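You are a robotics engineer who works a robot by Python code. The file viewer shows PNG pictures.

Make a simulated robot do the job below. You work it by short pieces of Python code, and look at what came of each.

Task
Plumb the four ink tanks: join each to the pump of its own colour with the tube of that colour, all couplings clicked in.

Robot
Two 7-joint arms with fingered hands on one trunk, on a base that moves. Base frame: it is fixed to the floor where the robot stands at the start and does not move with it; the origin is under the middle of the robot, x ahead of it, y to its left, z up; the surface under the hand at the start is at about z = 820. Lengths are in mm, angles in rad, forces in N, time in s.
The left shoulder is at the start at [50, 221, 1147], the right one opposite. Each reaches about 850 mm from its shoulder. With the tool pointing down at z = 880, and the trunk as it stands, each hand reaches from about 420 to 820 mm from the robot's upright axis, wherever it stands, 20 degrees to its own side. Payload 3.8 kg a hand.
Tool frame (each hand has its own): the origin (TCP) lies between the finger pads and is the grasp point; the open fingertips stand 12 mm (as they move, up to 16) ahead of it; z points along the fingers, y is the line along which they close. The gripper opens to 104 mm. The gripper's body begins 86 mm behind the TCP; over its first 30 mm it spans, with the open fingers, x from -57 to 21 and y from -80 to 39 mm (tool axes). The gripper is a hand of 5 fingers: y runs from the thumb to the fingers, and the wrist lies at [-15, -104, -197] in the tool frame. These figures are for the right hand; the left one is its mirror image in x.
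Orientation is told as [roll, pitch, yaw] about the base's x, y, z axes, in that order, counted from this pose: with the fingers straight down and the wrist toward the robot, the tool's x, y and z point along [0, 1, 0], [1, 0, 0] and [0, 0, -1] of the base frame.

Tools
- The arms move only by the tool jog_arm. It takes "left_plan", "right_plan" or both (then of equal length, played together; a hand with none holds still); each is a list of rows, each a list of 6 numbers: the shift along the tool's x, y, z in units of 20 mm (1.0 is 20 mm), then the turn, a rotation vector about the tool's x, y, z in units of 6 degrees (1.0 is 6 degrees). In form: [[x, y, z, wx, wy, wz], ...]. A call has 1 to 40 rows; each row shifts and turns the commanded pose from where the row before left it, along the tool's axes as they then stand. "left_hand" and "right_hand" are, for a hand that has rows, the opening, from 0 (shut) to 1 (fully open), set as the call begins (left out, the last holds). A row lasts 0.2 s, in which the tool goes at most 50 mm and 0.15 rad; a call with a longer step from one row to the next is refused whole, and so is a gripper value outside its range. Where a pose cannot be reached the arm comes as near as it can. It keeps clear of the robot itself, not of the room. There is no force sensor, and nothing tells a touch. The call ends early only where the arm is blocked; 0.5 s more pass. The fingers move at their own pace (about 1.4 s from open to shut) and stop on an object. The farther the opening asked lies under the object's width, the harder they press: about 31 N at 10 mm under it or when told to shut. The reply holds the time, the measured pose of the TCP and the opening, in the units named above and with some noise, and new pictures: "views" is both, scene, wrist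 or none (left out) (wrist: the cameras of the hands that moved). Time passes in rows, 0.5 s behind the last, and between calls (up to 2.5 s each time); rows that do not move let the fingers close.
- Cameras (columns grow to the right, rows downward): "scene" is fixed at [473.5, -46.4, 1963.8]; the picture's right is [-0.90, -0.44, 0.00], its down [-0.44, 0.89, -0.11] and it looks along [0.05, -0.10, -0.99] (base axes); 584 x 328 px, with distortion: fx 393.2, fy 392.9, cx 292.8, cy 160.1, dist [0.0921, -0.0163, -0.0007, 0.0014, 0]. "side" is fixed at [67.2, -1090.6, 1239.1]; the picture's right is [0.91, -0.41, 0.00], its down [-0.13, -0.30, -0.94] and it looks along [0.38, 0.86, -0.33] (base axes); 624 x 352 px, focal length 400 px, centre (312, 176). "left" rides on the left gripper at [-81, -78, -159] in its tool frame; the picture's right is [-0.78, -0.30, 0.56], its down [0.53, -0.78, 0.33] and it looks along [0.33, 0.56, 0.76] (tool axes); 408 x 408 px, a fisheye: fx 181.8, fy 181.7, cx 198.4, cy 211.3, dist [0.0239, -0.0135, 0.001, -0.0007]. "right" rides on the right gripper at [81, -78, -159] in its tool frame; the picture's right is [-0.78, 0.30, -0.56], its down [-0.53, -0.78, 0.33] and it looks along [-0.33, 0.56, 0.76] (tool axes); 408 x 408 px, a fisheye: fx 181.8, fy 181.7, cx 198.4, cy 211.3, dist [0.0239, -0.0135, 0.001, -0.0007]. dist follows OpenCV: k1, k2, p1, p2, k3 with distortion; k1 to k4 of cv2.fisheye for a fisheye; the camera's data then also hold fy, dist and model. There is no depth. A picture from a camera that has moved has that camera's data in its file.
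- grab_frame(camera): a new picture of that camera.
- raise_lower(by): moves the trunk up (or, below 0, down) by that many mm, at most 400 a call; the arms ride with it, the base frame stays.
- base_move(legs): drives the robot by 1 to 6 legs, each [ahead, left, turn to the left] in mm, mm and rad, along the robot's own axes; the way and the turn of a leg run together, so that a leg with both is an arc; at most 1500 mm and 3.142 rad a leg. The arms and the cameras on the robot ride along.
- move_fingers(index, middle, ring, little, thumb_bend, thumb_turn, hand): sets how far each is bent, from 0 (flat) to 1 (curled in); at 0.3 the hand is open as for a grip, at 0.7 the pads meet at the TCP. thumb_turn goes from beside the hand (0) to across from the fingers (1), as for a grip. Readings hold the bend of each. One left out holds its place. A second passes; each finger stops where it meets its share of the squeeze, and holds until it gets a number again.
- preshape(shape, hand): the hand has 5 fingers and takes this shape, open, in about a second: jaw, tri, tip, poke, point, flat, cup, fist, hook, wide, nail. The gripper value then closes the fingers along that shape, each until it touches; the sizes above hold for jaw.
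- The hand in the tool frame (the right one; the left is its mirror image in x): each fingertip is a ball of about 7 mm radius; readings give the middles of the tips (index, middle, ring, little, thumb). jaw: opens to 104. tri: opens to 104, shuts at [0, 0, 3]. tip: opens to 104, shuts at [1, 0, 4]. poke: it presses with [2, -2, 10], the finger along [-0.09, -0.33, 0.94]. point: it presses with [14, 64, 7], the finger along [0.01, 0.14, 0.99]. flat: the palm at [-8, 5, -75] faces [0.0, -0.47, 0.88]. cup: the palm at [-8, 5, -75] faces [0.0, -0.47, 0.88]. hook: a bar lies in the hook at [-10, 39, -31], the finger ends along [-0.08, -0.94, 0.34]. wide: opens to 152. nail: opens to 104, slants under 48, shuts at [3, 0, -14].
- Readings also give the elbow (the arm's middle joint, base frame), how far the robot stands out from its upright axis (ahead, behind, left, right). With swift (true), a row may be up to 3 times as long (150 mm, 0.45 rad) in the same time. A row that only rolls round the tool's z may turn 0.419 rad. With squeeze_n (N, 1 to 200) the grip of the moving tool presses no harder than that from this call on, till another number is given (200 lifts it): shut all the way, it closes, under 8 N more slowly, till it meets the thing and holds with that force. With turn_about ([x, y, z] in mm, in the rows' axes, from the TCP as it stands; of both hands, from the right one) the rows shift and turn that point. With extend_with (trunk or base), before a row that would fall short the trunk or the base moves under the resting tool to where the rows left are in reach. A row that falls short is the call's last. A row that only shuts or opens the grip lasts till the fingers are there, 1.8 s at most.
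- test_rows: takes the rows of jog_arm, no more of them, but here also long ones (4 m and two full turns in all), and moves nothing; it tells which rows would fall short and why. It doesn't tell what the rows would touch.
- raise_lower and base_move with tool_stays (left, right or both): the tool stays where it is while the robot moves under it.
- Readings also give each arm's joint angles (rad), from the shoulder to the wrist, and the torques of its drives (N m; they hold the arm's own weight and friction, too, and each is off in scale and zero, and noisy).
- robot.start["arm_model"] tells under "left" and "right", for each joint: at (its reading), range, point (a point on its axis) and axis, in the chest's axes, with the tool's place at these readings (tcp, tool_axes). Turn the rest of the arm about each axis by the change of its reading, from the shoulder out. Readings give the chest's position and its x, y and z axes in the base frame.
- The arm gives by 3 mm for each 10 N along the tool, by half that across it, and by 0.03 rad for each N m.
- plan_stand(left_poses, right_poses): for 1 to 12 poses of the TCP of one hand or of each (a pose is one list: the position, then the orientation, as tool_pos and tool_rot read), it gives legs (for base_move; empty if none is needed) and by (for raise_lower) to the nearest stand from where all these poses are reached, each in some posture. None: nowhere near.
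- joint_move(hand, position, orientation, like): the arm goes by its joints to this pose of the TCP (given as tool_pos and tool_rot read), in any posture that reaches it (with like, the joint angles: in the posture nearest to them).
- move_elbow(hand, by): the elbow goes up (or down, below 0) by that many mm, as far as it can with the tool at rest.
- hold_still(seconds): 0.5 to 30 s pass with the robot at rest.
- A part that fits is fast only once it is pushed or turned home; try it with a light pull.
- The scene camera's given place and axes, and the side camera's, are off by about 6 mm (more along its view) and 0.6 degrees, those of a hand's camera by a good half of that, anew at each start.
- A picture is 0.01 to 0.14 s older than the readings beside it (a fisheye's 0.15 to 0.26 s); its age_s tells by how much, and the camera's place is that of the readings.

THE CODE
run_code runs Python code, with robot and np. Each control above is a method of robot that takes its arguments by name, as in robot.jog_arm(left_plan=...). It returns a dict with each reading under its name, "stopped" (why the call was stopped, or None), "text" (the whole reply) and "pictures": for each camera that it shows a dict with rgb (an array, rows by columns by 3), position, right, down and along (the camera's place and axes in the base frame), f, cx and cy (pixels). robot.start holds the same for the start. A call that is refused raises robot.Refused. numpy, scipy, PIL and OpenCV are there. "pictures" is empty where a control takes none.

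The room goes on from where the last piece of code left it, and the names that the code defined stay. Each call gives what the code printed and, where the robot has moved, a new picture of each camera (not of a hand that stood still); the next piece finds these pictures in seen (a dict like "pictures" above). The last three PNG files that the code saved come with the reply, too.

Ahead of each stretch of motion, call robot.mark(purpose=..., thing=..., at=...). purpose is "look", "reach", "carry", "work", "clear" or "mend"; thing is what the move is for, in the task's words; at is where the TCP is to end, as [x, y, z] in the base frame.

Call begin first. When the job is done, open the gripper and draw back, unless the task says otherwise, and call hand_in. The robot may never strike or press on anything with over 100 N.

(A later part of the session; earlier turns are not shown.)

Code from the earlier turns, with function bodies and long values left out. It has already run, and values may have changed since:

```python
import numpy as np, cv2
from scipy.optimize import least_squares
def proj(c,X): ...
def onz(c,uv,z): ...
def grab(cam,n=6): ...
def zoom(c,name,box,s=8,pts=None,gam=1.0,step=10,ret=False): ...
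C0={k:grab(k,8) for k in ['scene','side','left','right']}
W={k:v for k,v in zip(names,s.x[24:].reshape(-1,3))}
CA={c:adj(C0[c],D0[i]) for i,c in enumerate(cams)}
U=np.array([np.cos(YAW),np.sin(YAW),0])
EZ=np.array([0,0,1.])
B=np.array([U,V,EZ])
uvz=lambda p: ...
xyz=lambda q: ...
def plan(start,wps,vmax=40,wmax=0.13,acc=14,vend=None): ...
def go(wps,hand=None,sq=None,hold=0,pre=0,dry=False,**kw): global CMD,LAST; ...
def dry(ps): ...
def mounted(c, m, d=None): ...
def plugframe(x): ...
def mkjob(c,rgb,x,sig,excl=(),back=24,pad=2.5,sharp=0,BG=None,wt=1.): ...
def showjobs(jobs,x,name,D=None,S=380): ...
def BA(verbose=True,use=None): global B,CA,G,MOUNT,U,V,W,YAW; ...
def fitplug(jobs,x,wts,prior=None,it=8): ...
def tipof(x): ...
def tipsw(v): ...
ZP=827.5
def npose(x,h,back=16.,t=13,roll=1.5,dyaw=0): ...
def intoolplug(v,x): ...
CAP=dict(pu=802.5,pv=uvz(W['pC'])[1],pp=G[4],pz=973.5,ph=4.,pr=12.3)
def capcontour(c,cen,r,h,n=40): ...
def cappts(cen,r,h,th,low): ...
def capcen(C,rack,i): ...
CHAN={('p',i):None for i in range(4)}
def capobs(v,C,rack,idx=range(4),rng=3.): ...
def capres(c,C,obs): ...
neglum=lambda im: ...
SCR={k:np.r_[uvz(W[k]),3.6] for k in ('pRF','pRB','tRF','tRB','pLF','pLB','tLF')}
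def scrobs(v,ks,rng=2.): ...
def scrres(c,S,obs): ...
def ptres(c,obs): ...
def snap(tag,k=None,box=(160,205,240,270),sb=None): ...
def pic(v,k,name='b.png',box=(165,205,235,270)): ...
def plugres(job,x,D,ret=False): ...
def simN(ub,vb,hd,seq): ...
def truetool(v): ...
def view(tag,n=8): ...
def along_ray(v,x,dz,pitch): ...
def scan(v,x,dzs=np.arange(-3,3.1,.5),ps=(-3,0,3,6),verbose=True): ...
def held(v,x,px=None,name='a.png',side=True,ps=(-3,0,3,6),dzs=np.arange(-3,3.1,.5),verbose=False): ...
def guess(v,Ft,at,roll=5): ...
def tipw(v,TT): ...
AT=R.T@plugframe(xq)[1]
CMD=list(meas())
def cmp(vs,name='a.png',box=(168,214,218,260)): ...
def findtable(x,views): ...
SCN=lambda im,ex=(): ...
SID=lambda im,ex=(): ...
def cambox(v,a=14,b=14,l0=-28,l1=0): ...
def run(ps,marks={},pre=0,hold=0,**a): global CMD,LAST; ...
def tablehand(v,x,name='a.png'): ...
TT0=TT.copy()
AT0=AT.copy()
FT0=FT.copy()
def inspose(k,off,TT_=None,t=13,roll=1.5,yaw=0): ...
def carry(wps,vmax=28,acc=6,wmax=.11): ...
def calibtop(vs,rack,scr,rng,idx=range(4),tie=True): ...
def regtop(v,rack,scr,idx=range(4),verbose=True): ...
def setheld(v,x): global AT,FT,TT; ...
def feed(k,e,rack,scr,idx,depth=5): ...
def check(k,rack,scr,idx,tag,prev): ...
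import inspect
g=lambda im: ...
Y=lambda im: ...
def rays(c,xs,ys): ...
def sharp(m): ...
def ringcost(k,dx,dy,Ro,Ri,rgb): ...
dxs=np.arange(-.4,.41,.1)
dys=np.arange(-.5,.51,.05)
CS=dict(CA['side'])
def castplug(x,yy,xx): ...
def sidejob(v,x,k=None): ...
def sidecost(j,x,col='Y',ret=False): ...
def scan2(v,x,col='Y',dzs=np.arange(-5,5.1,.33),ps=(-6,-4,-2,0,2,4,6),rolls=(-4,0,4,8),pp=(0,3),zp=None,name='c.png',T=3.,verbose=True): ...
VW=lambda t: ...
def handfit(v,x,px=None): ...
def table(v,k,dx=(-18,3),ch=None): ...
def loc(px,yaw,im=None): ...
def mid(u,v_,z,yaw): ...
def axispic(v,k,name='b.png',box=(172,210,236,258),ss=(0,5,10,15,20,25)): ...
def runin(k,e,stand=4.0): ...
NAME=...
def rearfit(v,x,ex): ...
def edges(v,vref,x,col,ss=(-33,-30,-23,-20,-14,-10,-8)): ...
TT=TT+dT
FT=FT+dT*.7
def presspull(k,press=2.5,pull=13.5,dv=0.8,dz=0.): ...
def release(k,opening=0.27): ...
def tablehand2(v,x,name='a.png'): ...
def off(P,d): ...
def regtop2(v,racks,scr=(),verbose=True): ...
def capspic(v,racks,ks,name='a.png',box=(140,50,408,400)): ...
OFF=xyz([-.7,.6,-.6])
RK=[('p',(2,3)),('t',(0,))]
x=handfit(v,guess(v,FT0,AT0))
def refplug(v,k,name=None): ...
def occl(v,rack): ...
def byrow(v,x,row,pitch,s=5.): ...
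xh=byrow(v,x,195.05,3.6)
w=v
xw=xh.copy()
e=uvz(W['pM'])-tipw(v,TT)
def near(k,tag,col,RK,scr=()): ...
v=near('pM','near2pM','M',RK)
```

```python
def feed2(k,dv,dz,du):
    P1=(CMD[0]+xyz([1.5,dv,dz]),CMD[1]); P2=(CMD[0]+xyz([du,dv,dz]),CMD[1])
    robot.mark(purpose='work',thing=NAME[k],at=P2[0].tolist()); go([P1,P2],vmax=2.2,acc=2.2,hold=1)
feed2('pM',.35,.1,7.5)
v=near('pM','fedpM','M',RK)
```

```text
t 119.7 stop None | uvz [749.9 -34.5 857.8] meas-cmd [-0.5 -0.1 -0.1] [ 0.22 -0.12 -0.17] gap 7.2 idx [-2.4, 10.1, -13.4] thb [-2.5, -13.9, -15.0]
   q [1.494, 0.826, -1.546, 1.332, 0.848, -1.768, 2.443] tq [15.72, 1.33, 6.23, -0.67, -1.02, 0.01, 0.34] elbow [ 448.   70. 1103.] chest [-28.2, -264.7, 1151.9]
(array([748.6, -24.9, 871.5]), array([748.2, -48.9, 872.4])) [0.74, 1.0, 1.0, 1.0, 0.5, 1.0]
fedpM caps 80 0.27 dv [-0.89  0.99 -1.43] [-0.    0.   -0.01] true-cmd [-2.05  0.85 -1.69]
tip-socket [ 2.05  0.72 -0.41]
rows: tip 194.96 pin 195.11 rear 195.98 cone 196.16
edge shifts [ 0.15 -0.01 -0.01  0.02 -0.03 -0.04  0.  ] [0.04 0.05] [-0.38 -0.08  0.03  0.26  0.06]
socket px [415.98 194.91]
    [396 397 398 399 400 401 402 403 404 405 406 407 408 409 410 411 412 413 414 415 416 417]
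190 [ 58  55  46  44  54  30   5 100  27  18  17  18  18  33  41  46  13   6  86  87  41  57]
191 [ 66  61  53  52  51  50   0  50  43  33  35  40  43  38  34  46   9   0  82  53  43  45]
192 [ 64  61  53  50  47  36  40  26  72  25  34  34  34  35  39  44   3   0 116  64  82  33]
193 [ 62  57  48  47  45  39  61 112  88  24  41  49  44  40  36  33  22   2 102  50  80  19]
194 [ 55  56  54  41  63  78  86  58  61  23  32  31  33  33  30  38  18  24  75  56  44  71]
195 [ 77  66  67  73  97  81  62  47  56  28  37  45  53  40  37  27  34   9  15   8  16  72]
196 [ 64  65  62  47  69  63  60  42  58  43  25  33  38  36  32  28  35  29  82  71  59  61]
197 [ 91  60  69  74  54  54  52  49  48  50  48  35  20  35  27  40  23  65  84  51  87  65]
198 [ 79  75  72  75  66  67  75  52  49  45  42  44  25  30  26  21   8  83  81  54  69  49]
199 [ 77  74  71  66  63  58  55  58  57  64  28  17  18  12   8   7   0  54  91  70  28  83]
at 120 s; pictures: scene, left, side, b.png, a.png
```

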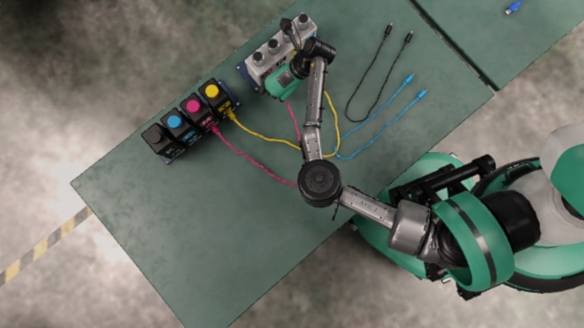

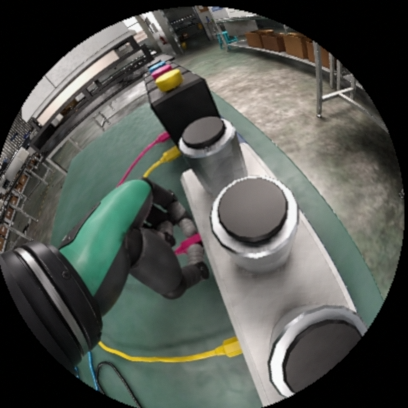

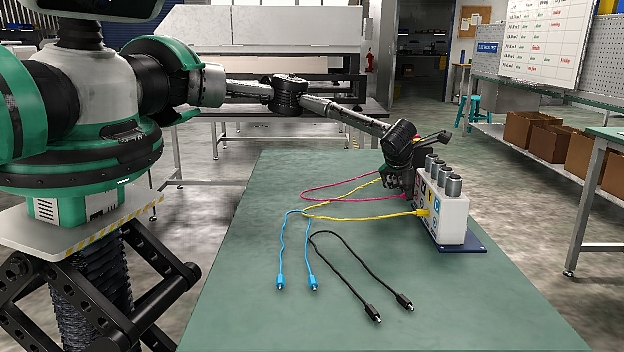

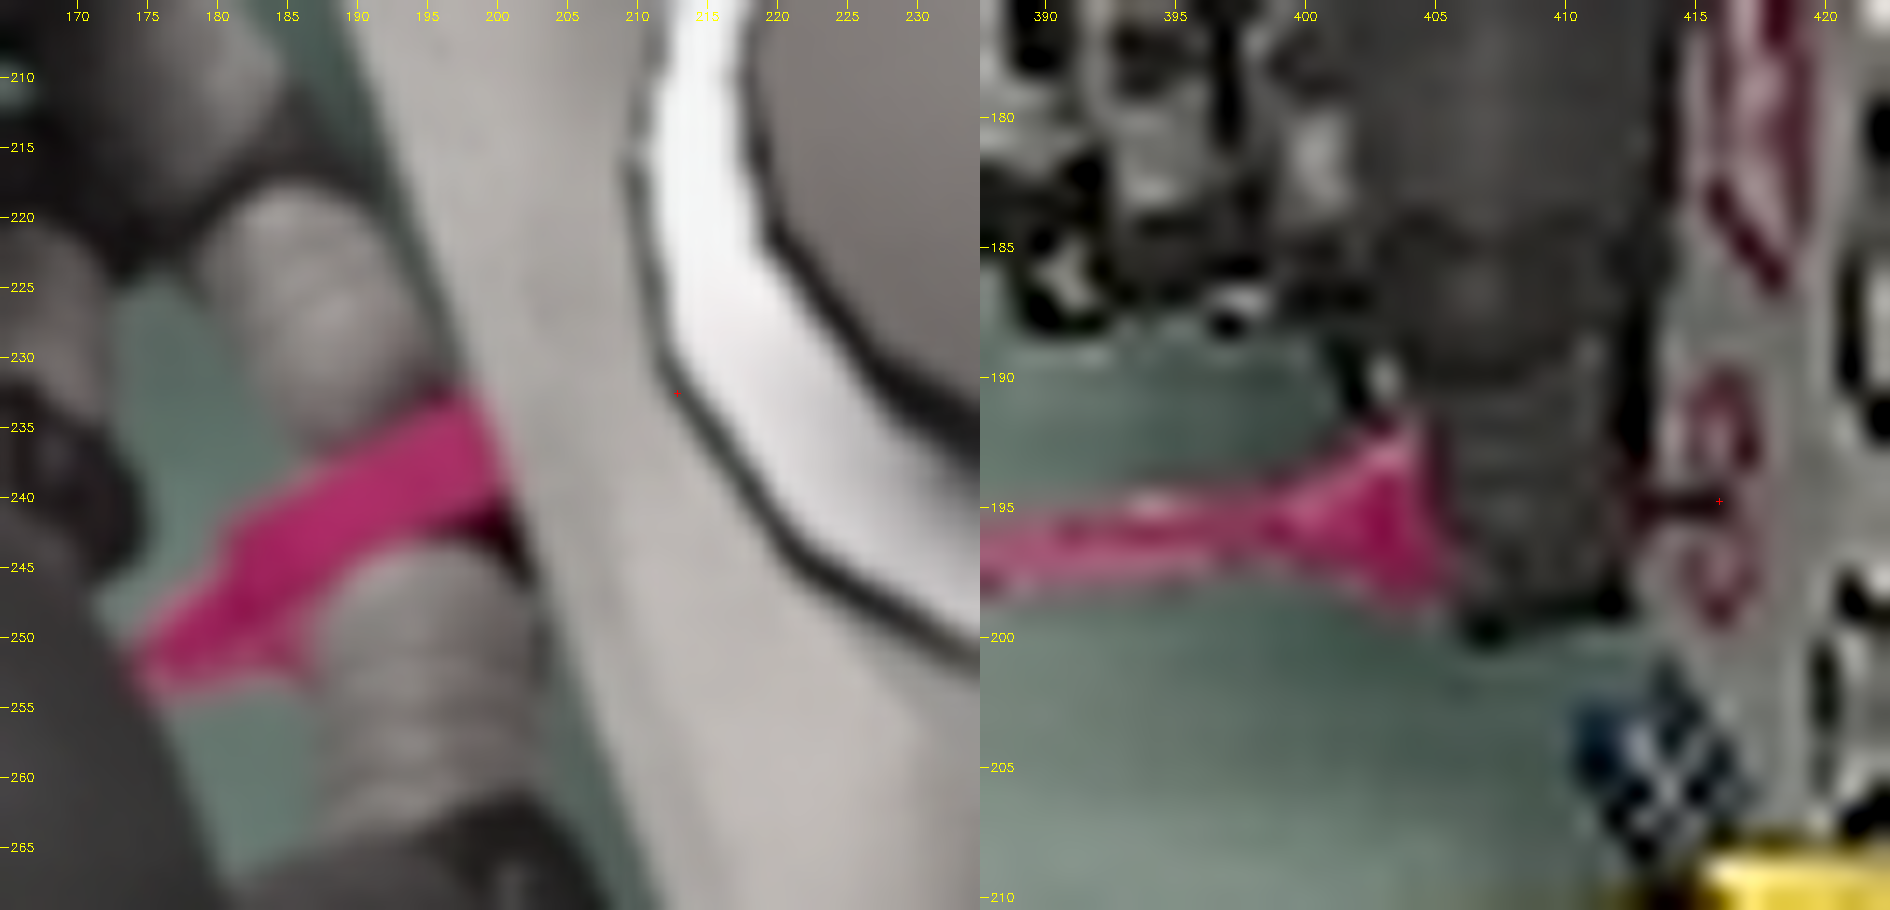

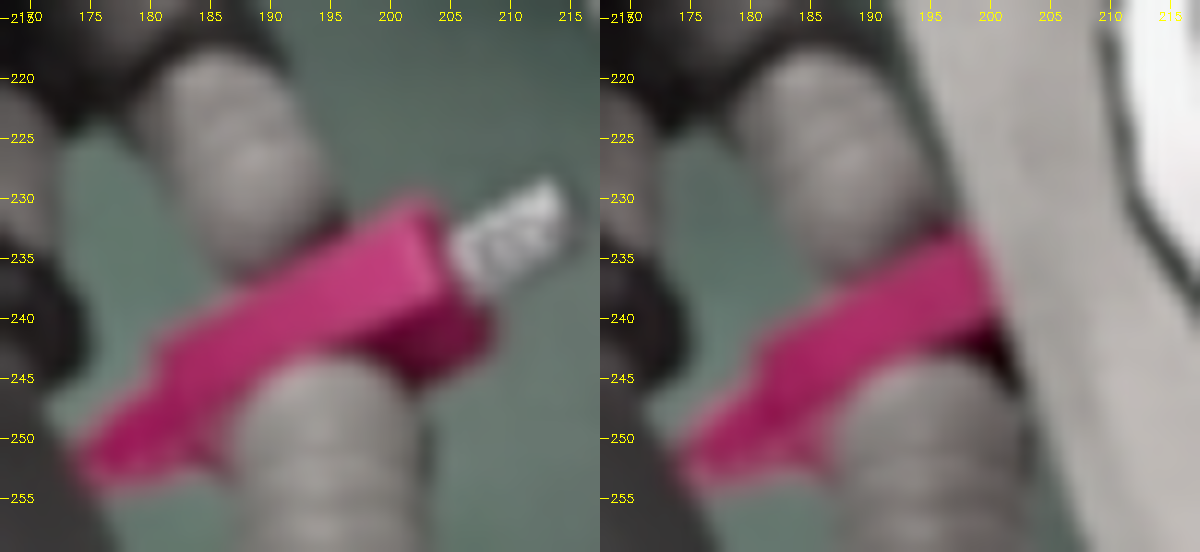

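```python
def push(k,du,dv,dz):
    P1=(CMD[0]+xyz([du*.35,dv*.4,dz*.8]),CMD[1]); P2=(CMD[0]+xyz([du,dv,dz]),CMD[1])
    robot.mark(purpose='work',thing=NAME[k],at=P2[0].tolist()); go([P1,P2],vmax=2.6,acc=2.5,hold=1,pre=1,hand=0.0,sq=25)
def after(k,tag,RK,scr=()):
    v=snap(tag); regtop2(v,RK,scr); print('tip-socket (no slip)',(tipw(v,TT)-uvz(W[k])).round(2),'flush rear col %.2f'%(proj(CS,W[k]-25.3*U)[0]-.3)); table(v,k,dx=(-19,3)); pic(v,k); return v
push('pM',16.5,-1.0,1.0)
v=after('pM','inpM',RK)
```

```text
t 121.8 stop None | uvz [760.2 -35.  857.9] meas-cmd [-6.7  0.5 -1. ] [ 0.16 -0.01  0.  ] gap 6.9 idx [-3.4, 10.4, -12.5] thb [-0.5, -12.7, -14.8]
   q [1.496, 0.785, -1.541, 1.25, 0.841, -1.751, 2.407] tq [19.94, -0.37, 7.07, -2.14, -2.61, 2.46, 0.56] elbow [ 451.   58. 1099.] chest [-30.6, -263.1, 1152.0]
(array([760.5, -25. , 871.3]), array([757.1, -48.1, 872.2])) [0.74, 1.0, 1.0, 1.0, 0.5, 1.0]
inpM caps 68 0.26 dv [-1.15  1.07 -0.09] [-0.01  0.   -0.01] true-cmd [-8.05  1.46 -0.97]
tip-socket (no slip) [12.58  0.41  1.29] flush rear col 405.61
socket px [415.98 194.91]
    [396 397 398 399 400 401 402 403 404 405 406 407 408 409 410 411 412 413 414 415 416 417]
190 [ 59  50  46  46  41  37   9  38   8   3  26  37  64  43  28  27  30  33  34   9  55  52]
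191 [ 67  51  49  45  43  43  29  26  44   2   5   5  66  46  45  45  43  38  28  11  69  46]
192 [ 66  51  47  45  40  43  43  17  11   8  72 122  78  41  42  38  37  46  34  14  61  40]
193 [ 58  67  42  43  41  40  40  17  20  49  66  82  74  41  42  43  41  36  28  18   1  40]
194 [ 55  47  47  50  57  60  60  73  79 102  53  60  63  43  39  36  34  39  38  15  20  84]
195 [ 85  83  80  78  76  74  65  77  72  71  52  62  59  44  42  42  41  35  24  16   4  60]
196 [ 65  67  67  61  59  52  54  51  51  45  66  48  51  31  38  36  37  34  36  43  30  57]
197 [ 78  71  68  65  62  57  55  51  56  61  72  58  62  41  48  42  41  41  31  26  37  76]
198 [ 80  77  73  72  68  64  63  63  60  50  64  63  70  40  23  24  25  22   9   7   2  56]
199 [ 75  72  70  67  64  59  56  57  55  50  50  54  60  62   9  12   9   1  35  50  30  64]
at 122 s; pictures: scene, left, side, b.png
```

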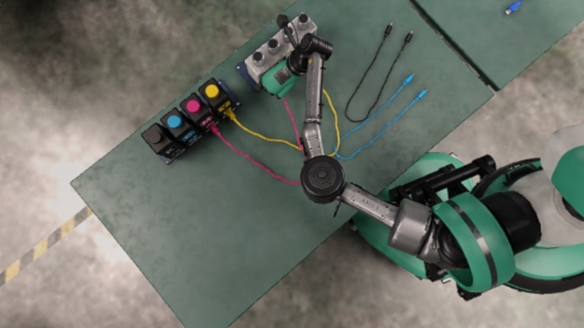

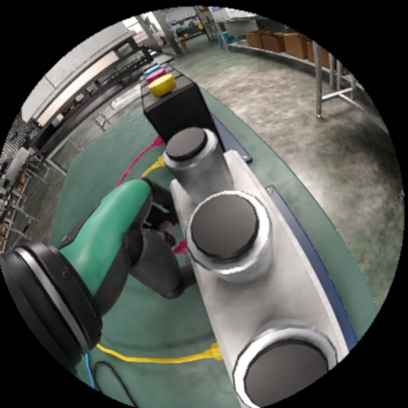

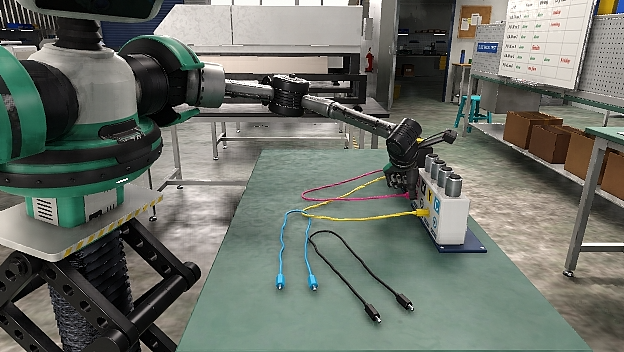

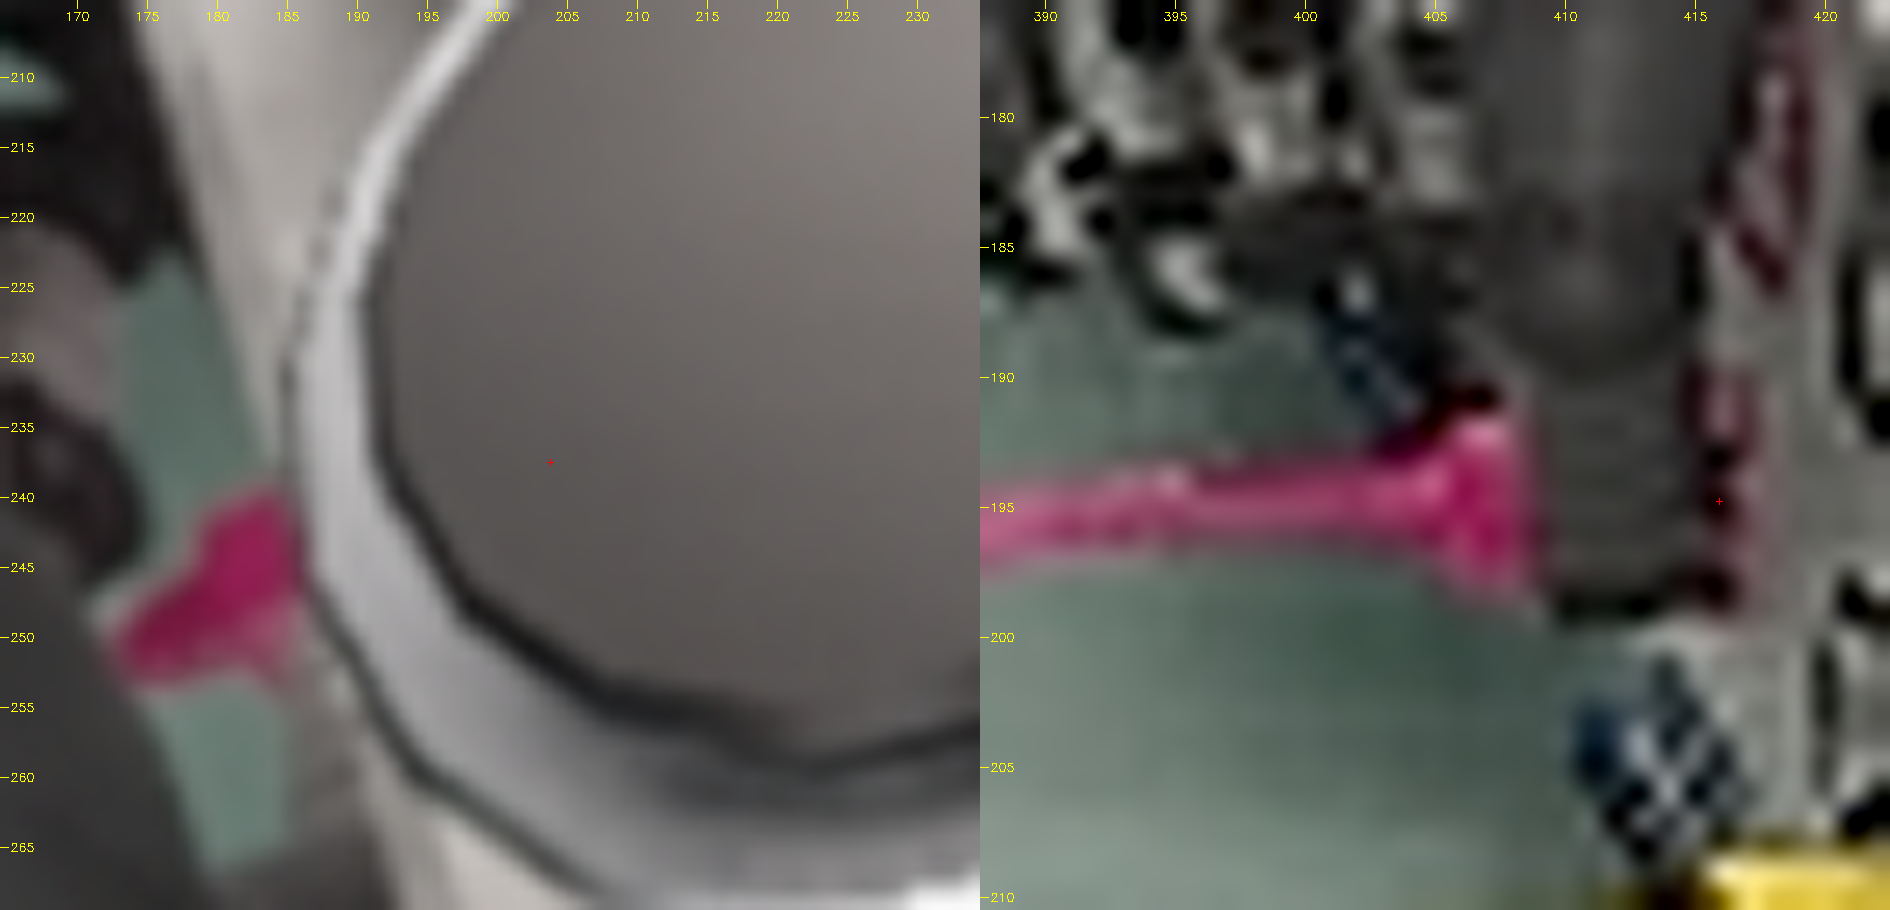

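```python
print('rear top corner',uvz(onz(v['cam'],(178.2,242.8),875.7)).round(1))
presspull('pM',press=0,pull=13.5,dv=1.2,dz=0)
v=after('pM','pullpM',RK)
```

```text
rear top corner [746.  -34.1 875.7]
t 122.9 stop None | uvz [757.  -33.9 856.7] meas-cmd [ 3.6  0.3 -2.2] [-0.24 -0.06 -0.06] gap 6.6 idx [-3.4, 10.4, -12.5] thb [-3.7, -13.5, -14.7]
   q [1.511, 0.813, -1.566, 1.299, 0.866, -1.749, 2.435] tq [12.77, 0.42, 4.71, -0.85, 0.49, -1.48, 0.0] elbow [ 448.   64. 1106.] chest [-25.6, -265.4, 1152.4]
(array([757.3, -23.8, 871. ]), array([757.1, -47.8, 872.7])) [0.74, 1.0, 1.0, 1.0, 0.5, 1.0]
pullpM caps 77 0.21 dv [-0.4   0.32 -0.81] [-0.01 -0.    0.  ] true-cmd [ 3.05  0.62 -1.89]
tip-socket (no slip) [10.17  0.85  0.42] flush rear col 405.61
socket px [415.98 194.91]
    [396 397 398 399 400 401 402 403 404 405 406 407 408 409 410 411 412 413 414 415 416 417]
190 [ 61  57  53  53  49  48   0  46   6  18  22  78  32  28  24  18  30  38  30  30  49  55]
191 [ 67  63  59  57  55  50  35  26  49   0   4  64  31  43  44  45  42  39  28  15  55  45]
192 [ 67  62  58  55  52  56  60  18  15  12  94  90  23  35  37  38  35  45  31  10  91  31]
193 [ 64  59  52  52  52  58  40  22   8  12  78 130  67  32  42  44  41  36  27  14  47  30]
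194 [ 63  64  62  52  53  52  79  85  93 100  29  44  38  31  37  35  33  35  39  14  59  73]
195 [ 55  45  50  52  51  59  51  48  43  64  27  54  44  31  40  41  40  37  29  16   2  78]
196 [ 75  71  66  61  56  52  45  57  47  47  27  52  37  28  33  32  34  32  20  44  39  55]
197 [ 73  76  74  71  69  71  67  59  67  52  39  58  54  38  43  44  41  42  28  29  11  81]
198 [ 88  83  79  77  71  68  68  66  64  68  66  46  49  38  26  25  21  20   8   8   2  58]
199 [ 82  79  77  75  68  64  62  60  59  53  60  52  55  58   8  12   8   1   3  47  29  76]
at 123 s; pictures: scene, right, side, b.png
```

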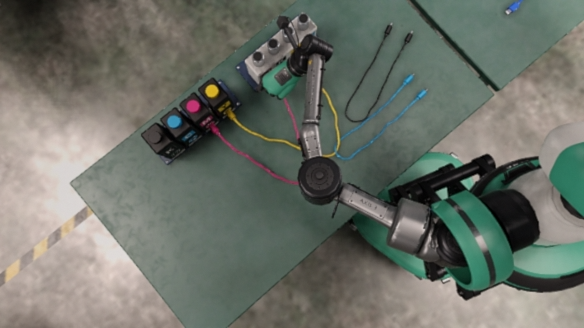

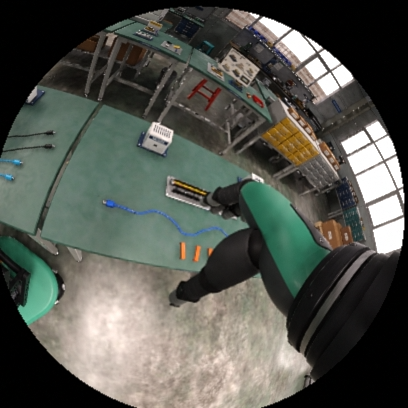

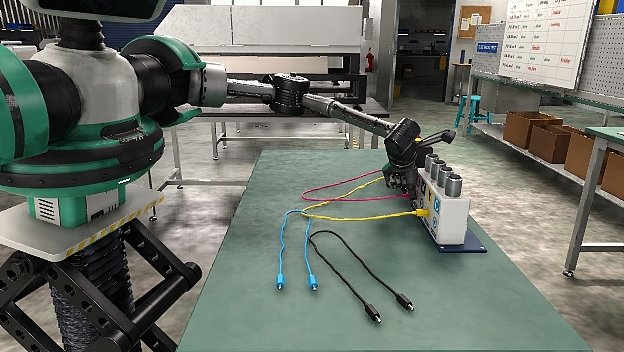

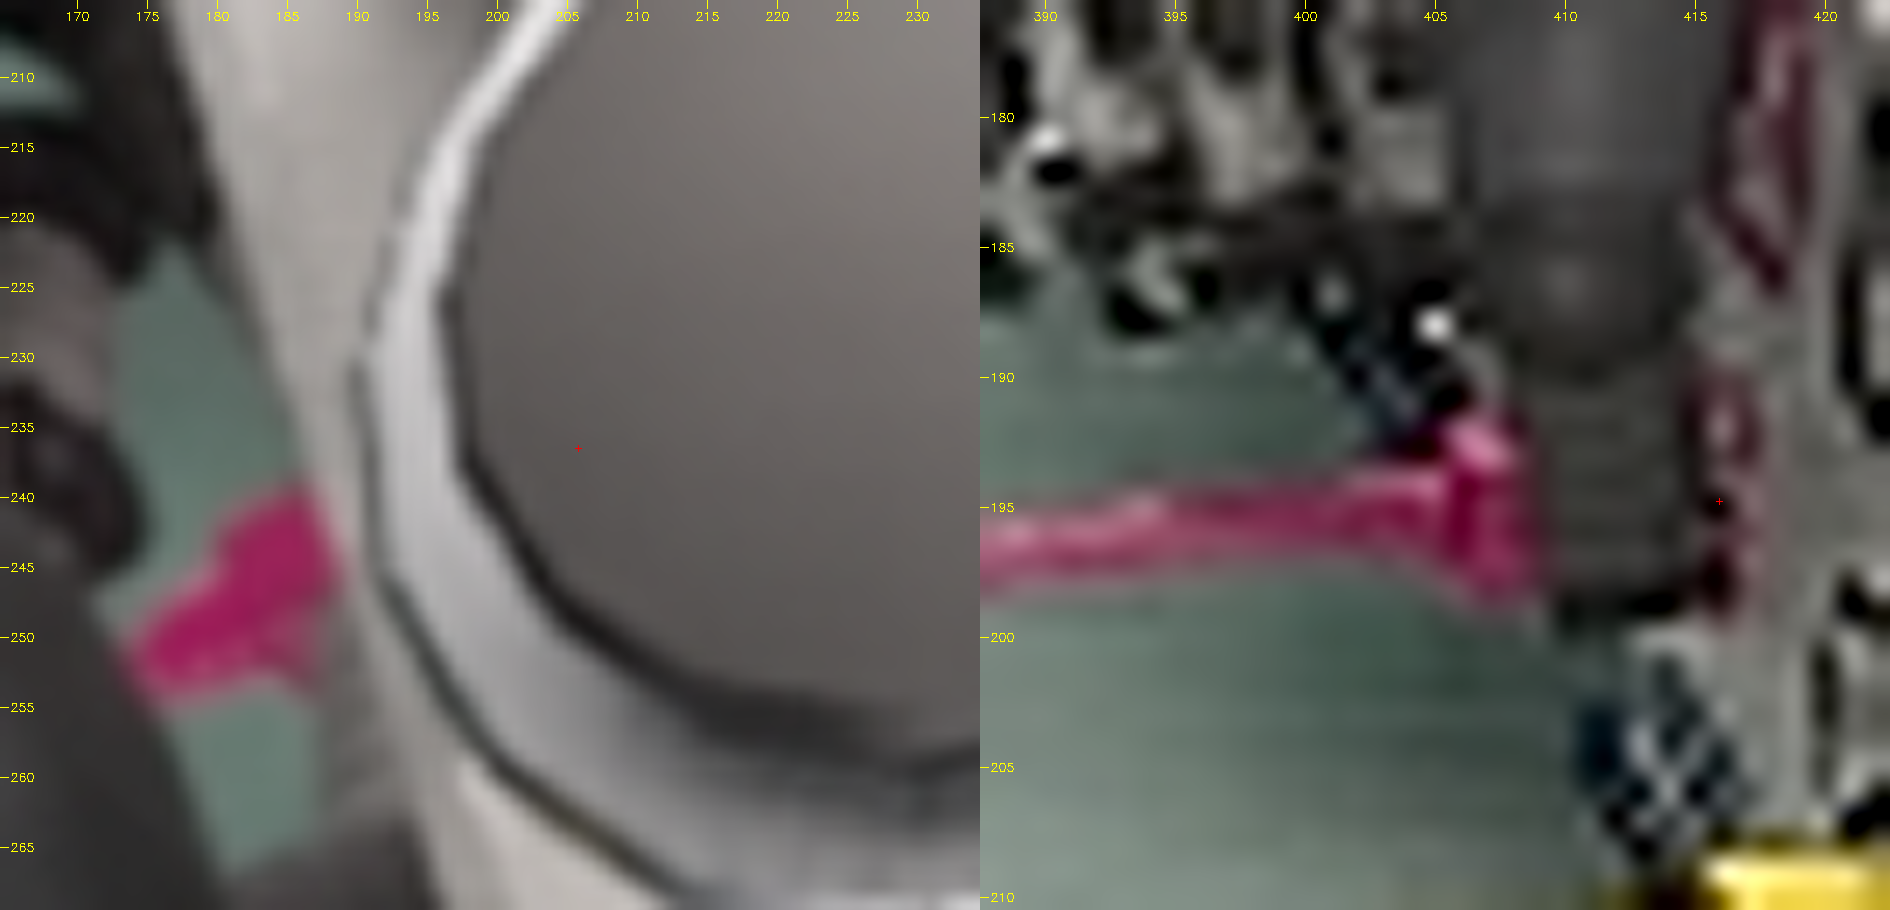

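```python
sc=grab('scene',8); sd=grab('side',4)
zoom(sc,'a.png',(320,10,440,175),7,step=10)
zoom(sd,'b.png',(265,190,425,330),8,step=10)
zoom(sc,'c.png',(375,15,435,60),20,step=5,gam=.7)
```

```text
at 123 s; pictures: a.png, b.png, c.png
```

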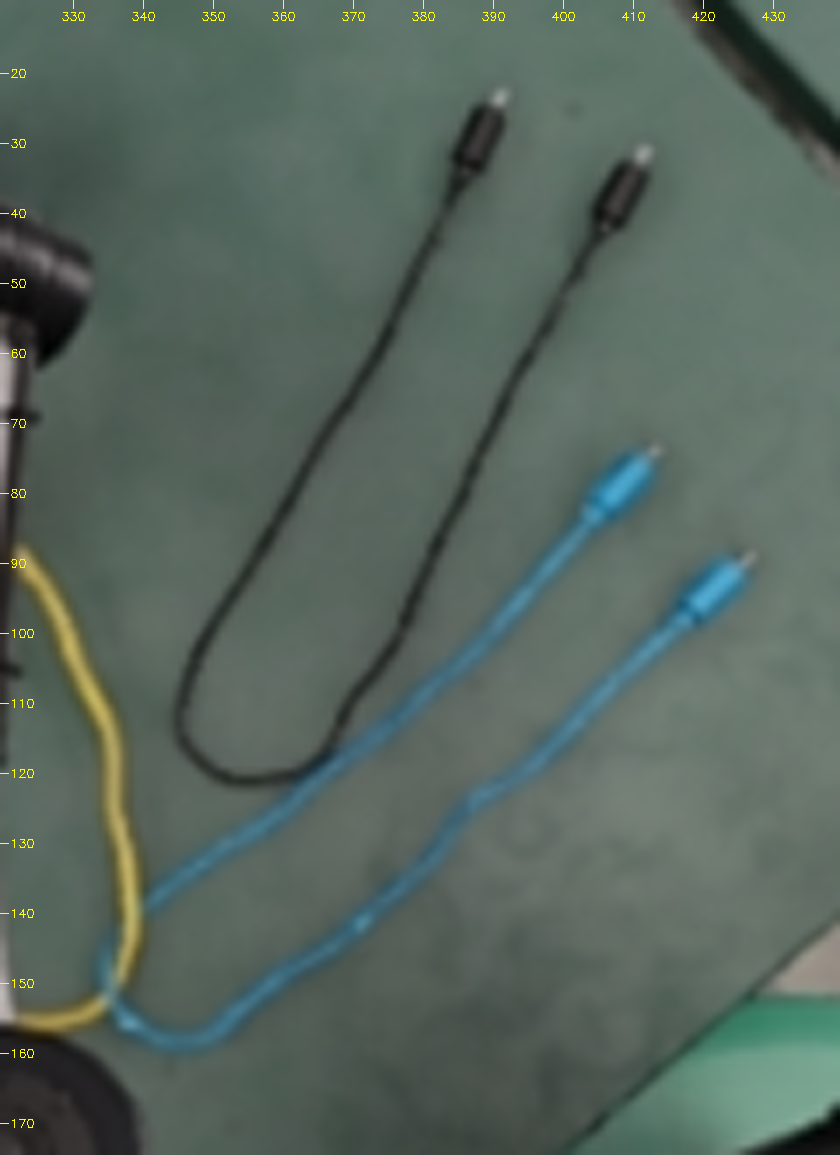

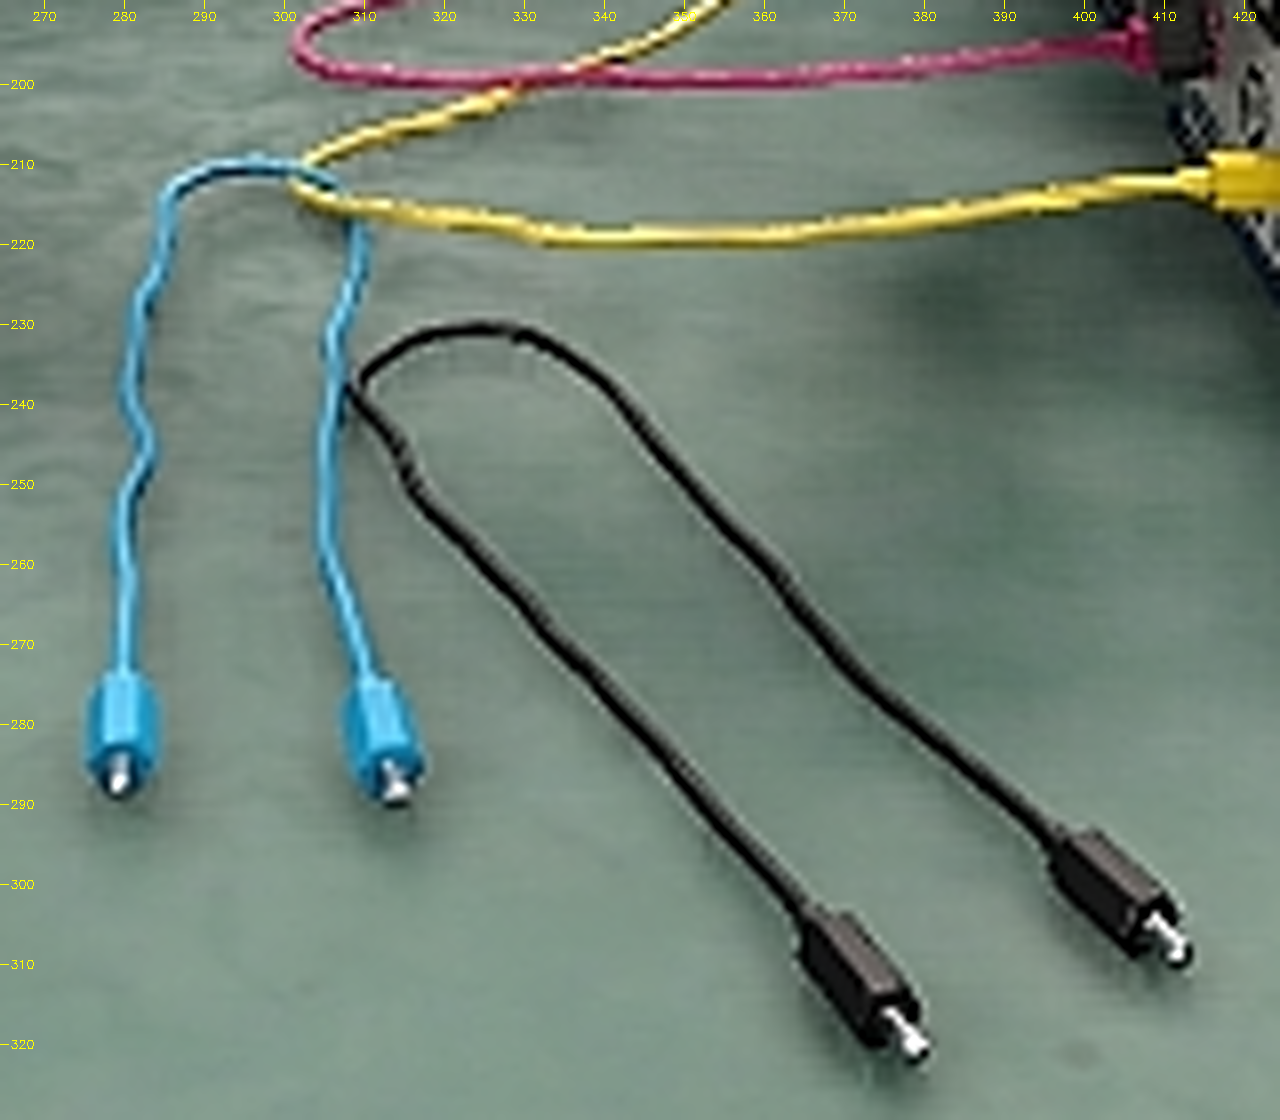

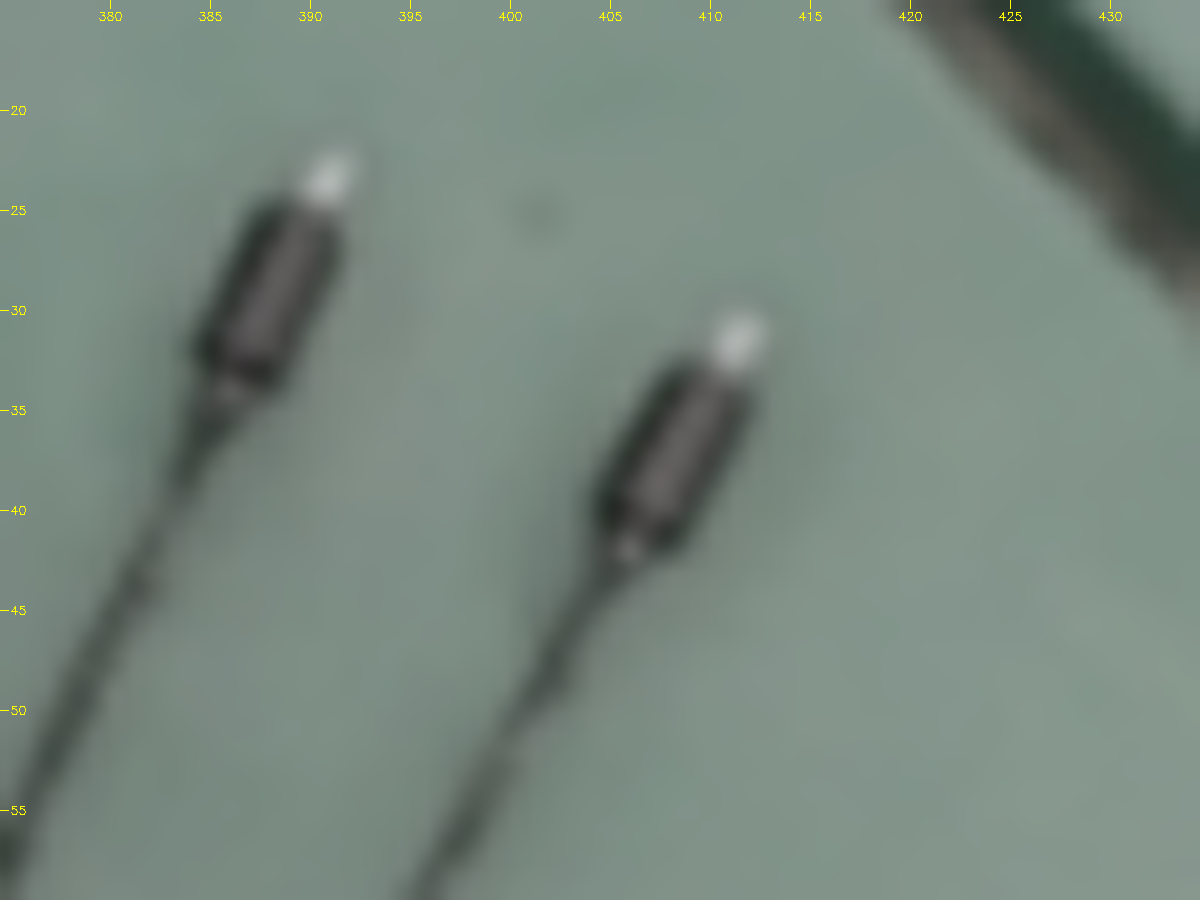

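```python
def loc2(px,yaw):
    x=np.r_[uvz(onz(CA['scene'],px,ZP)),yaw,0,0]; x1,_=findtable(x,[SCN(sc)]); x2,jobs=findtable(x1,[SCN(sc),SID(sd)]); print(x1.round(1),x2.round(1)); return x2,jobs
xK1,j1=loc2((389.7,25.3),-66); xK2,j2=loc2((410.3,33.5),-70); showjobs(j2,xK2,'a.png')
pc,Rc=CMD[0].copy(),CMD[1].copy()
w1=[(pc+xyz([-2,0,10]),Rc),(pc+xyz([-12,0,26]),Rc),mid(690,-90,905,-8),mid(620,-300,895,-45),npose(xK2,42,back=17),npose(xK2,1.7,back=17)]
psa=plan(CMD,w1,vmax=48,acc=40,wmax=.148); print(len(psa),dry(psa[1:]))
for name,m in {'a':[mid(640,-370,885,-55),mid(665,-230,900,-25),mid(665,-125,885,-5)],'b':[mid(640,-370,885,-45),mid(680,-230,900,-10),mid(680,-125,885,0)]}.items():
    ps2=plan(w1[-1],[(w1[-1][0]+16*EZ,w1[-1][1])]+m+[inspose('pK',[-40,0,3.]),inspose('pK',[22,0,0.])],vmax=48,acc=60,wmax=.148); print(name,len(ps2),dry(psa[1:]+ps2[1:]) if len(psa)+len(ps2)<42 else 'long')
```

```text
[ 666.3 -421.9  827.5  -64.2    0.    -0. ] [ 665.6 -422.1  827.5  -66.3    0.    -0. ]
[ 607.1 -451.5  827.5  -71.8    0.    -0. ] [ 607.5 -451.   827.5  -70.7   -0.    -0. ]
14 ok
a 13 ok
b 15 ok
at 123 s; pictures: scene, side, a.png
```

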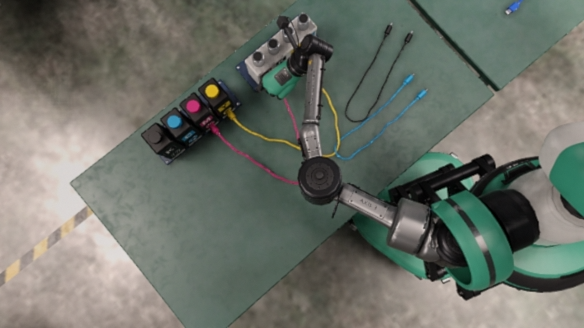

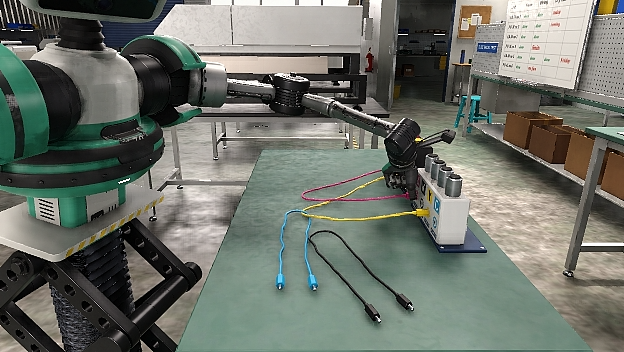

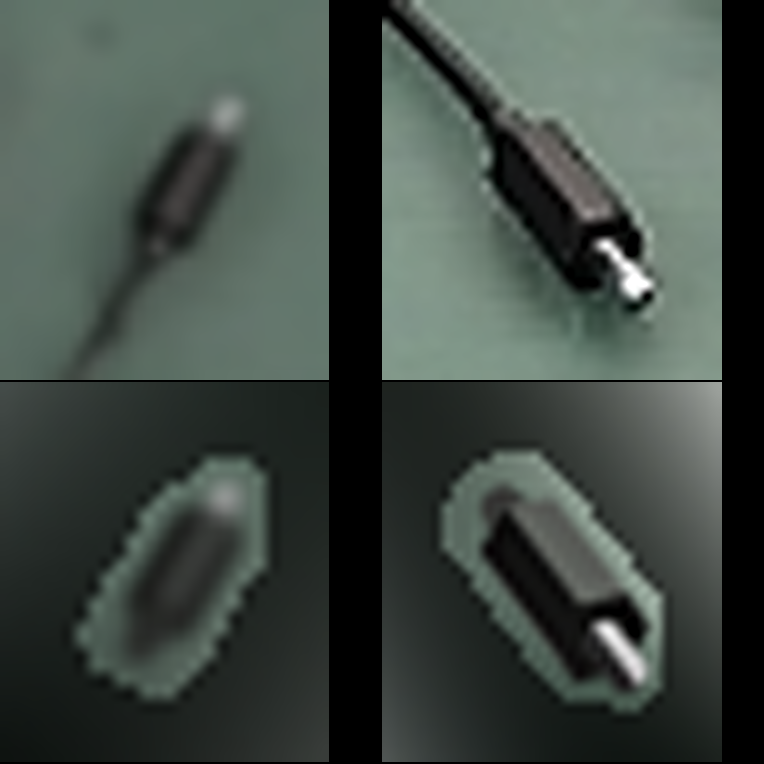

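```python
release('pM')
G=npose(xK2,1.7,back=17)
robot.mark(purpose='reach',thing='black tube coupling',at=G[0].tolist())
go([mid(695,-90,903,-8),mid(620,-300,890,-45),npose(xK2,40,back=17),npose(xK2,16,back=17),G],vmax=42,acc=11,vend=(5,6),hold=1)
v=snap('downK2'); xg=tablehand2(v,xK2); cmp([VW('downM1'),v],'b.png',box=(155,205,225,275))
```

```text
t 125.3 stop None | uvz [741.2 -35.7 883. ] meas-cmd [-0.2 -1.5 -1.9] [-0.12 -0.01  0.06] gap 29.1 idx [-2.1, 22.0, -13.9] thb [-1.6, -21.9, -15.9]
   q [1.538, 0.864, -1.539, 1.403, 0.876, -1.824, 2.445] tq [14.98, 1.1, 5.73, -1.43, -0.6, -0.45, 0.19] elbow [ 441.   78. 1112.] chest [-28.8, -263.8, 1153.5]
t 129.0 stop None | uvz [ 603.6 -438.2  813.4] meas-cmd [ 0.2 -2.7 -1.3] [-0.08 -0.14  0.02] gap 29.1 idx [-2.1, 22.0, -13.9] thb [-1.6, -21.9, -15.9]
   q [1.485, 0.236, -1.73, 1.513, 0.649, -1.468, 2.147] tq [14.93, -0.88, 5.83, -0.18, -0.66, -0.31, 0.2] elbow [ 466. -101. 1080.] chest [-28.8, -263.8, 1153.5]
(array([ 623.3, -430.4,  828.5]), array([ 581.5, -444. ,  829.1])) [0.71, 0.93, 0.95, 0.96, 0.5, 1.0]
plug [ 608.4 -452.   827.5  -67.1   -0.    -0. ] in tool [array([-17.12,   0.85,  -9.99]), array([-0.97,  0.06,  0.23])]
at 129 s; pictures: scene, left, side, a.png, b.png
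```

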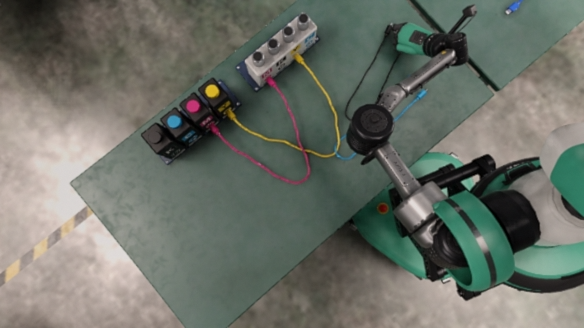

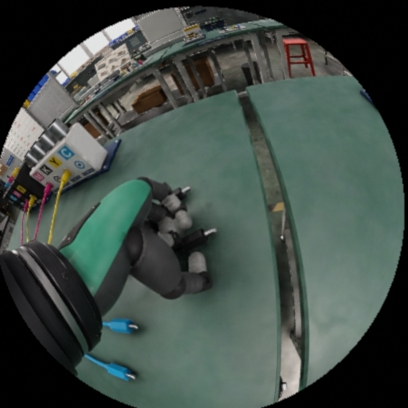

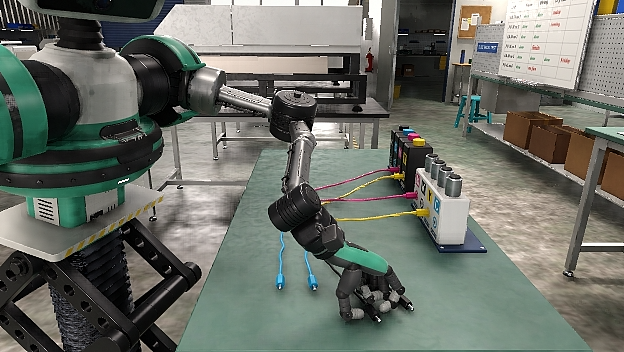

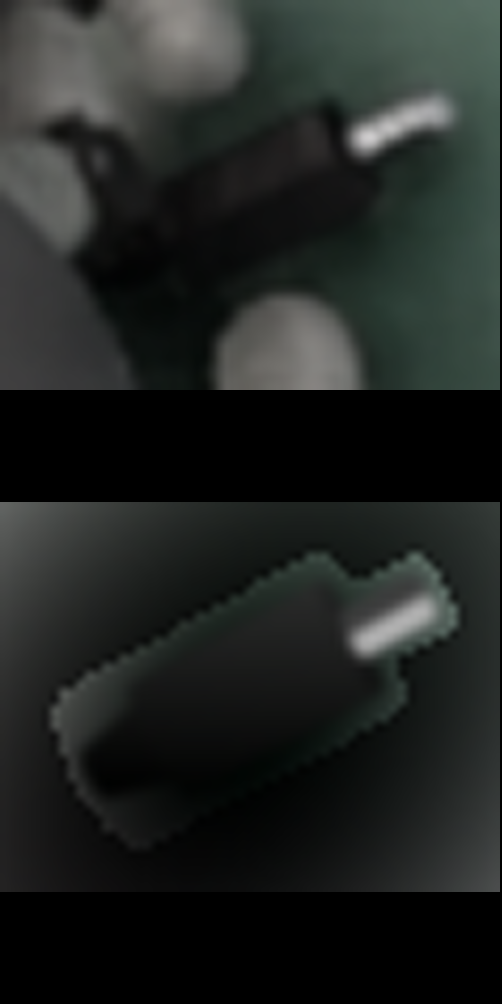

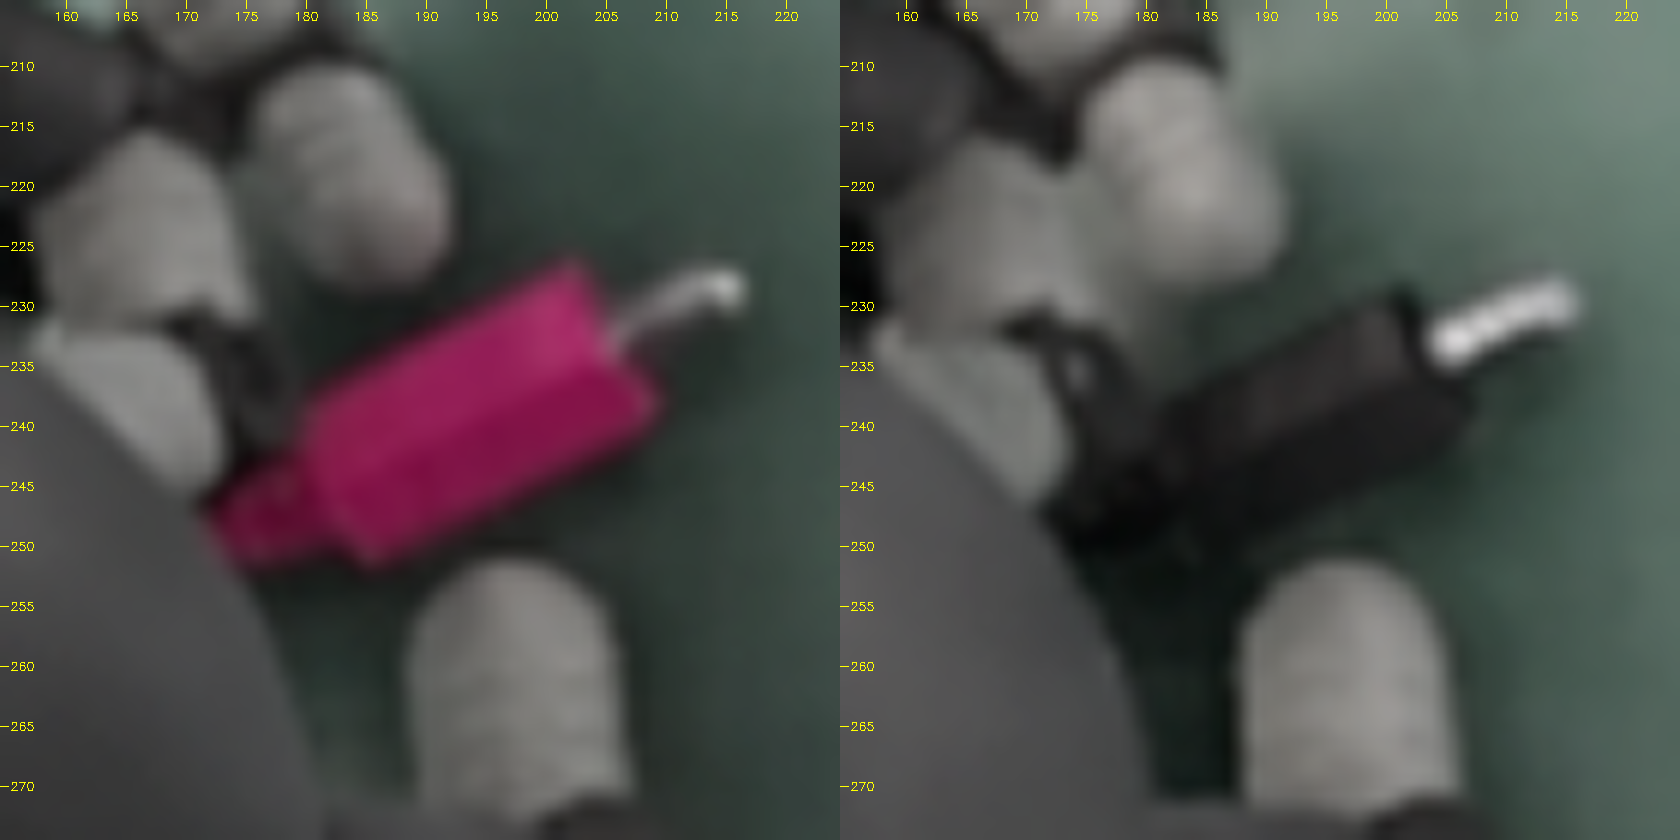

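```python
a_=plugframe(xK2)[1]; P=(CMD[0]-1.5*a_,CMD[1])
robot.mark(purpose='reach',thing='black tube coupling',at=P[0].tolist())
go([P],hand=0.0,sq=5,hold=4,vmax=3,acc=6)
vg=snap('gripK2'); cmp([VW('gripM2'),vg],'a.png',box=(160,210,225,270))
wps=[mid(640,-375,882,-52),mid(672,-235,900,-20),mid(672,-125,882,-3),inspose('pK',[-40,0,2.]),inspose('pK',[-9,0,0.])]
ps=plan(CMD,[(CMD[0]+16*EZ,CMD[1])]+wps,vmax=28,acc=6,wmax=.11); print(len(ps),dry(ps[1:]))
```

```text
t 130.5 stop None | uvz [ 602.8 -436.3  812.8] meas-cmd [-0.1 -2.2 -1.9] [-0.08 -0.14  0.02] gap 12.0 idx [-3.6, 11.8, -13.7] thb [-2.8, -15.6, -15.8]
   q [1.484, 0.241, -1.731, 1.518, 0.649, -1.468, 2.149] tq [14.62, -1.51, 5.73, -0.91, -0.73, -0.22, 0.3] elbow [ 465.  -96. 1079.] chest [-28.9, -263.9, 1153.5]
(array([ 613.8, -433.4,  827.4]), array([ 587.5, -441.3,  828.5])) [0.74, 0.95, 0.97, 0.98, 0.5, 1.0]
22 ok
at 130 s; pictures: scene, left, side, a.png
```

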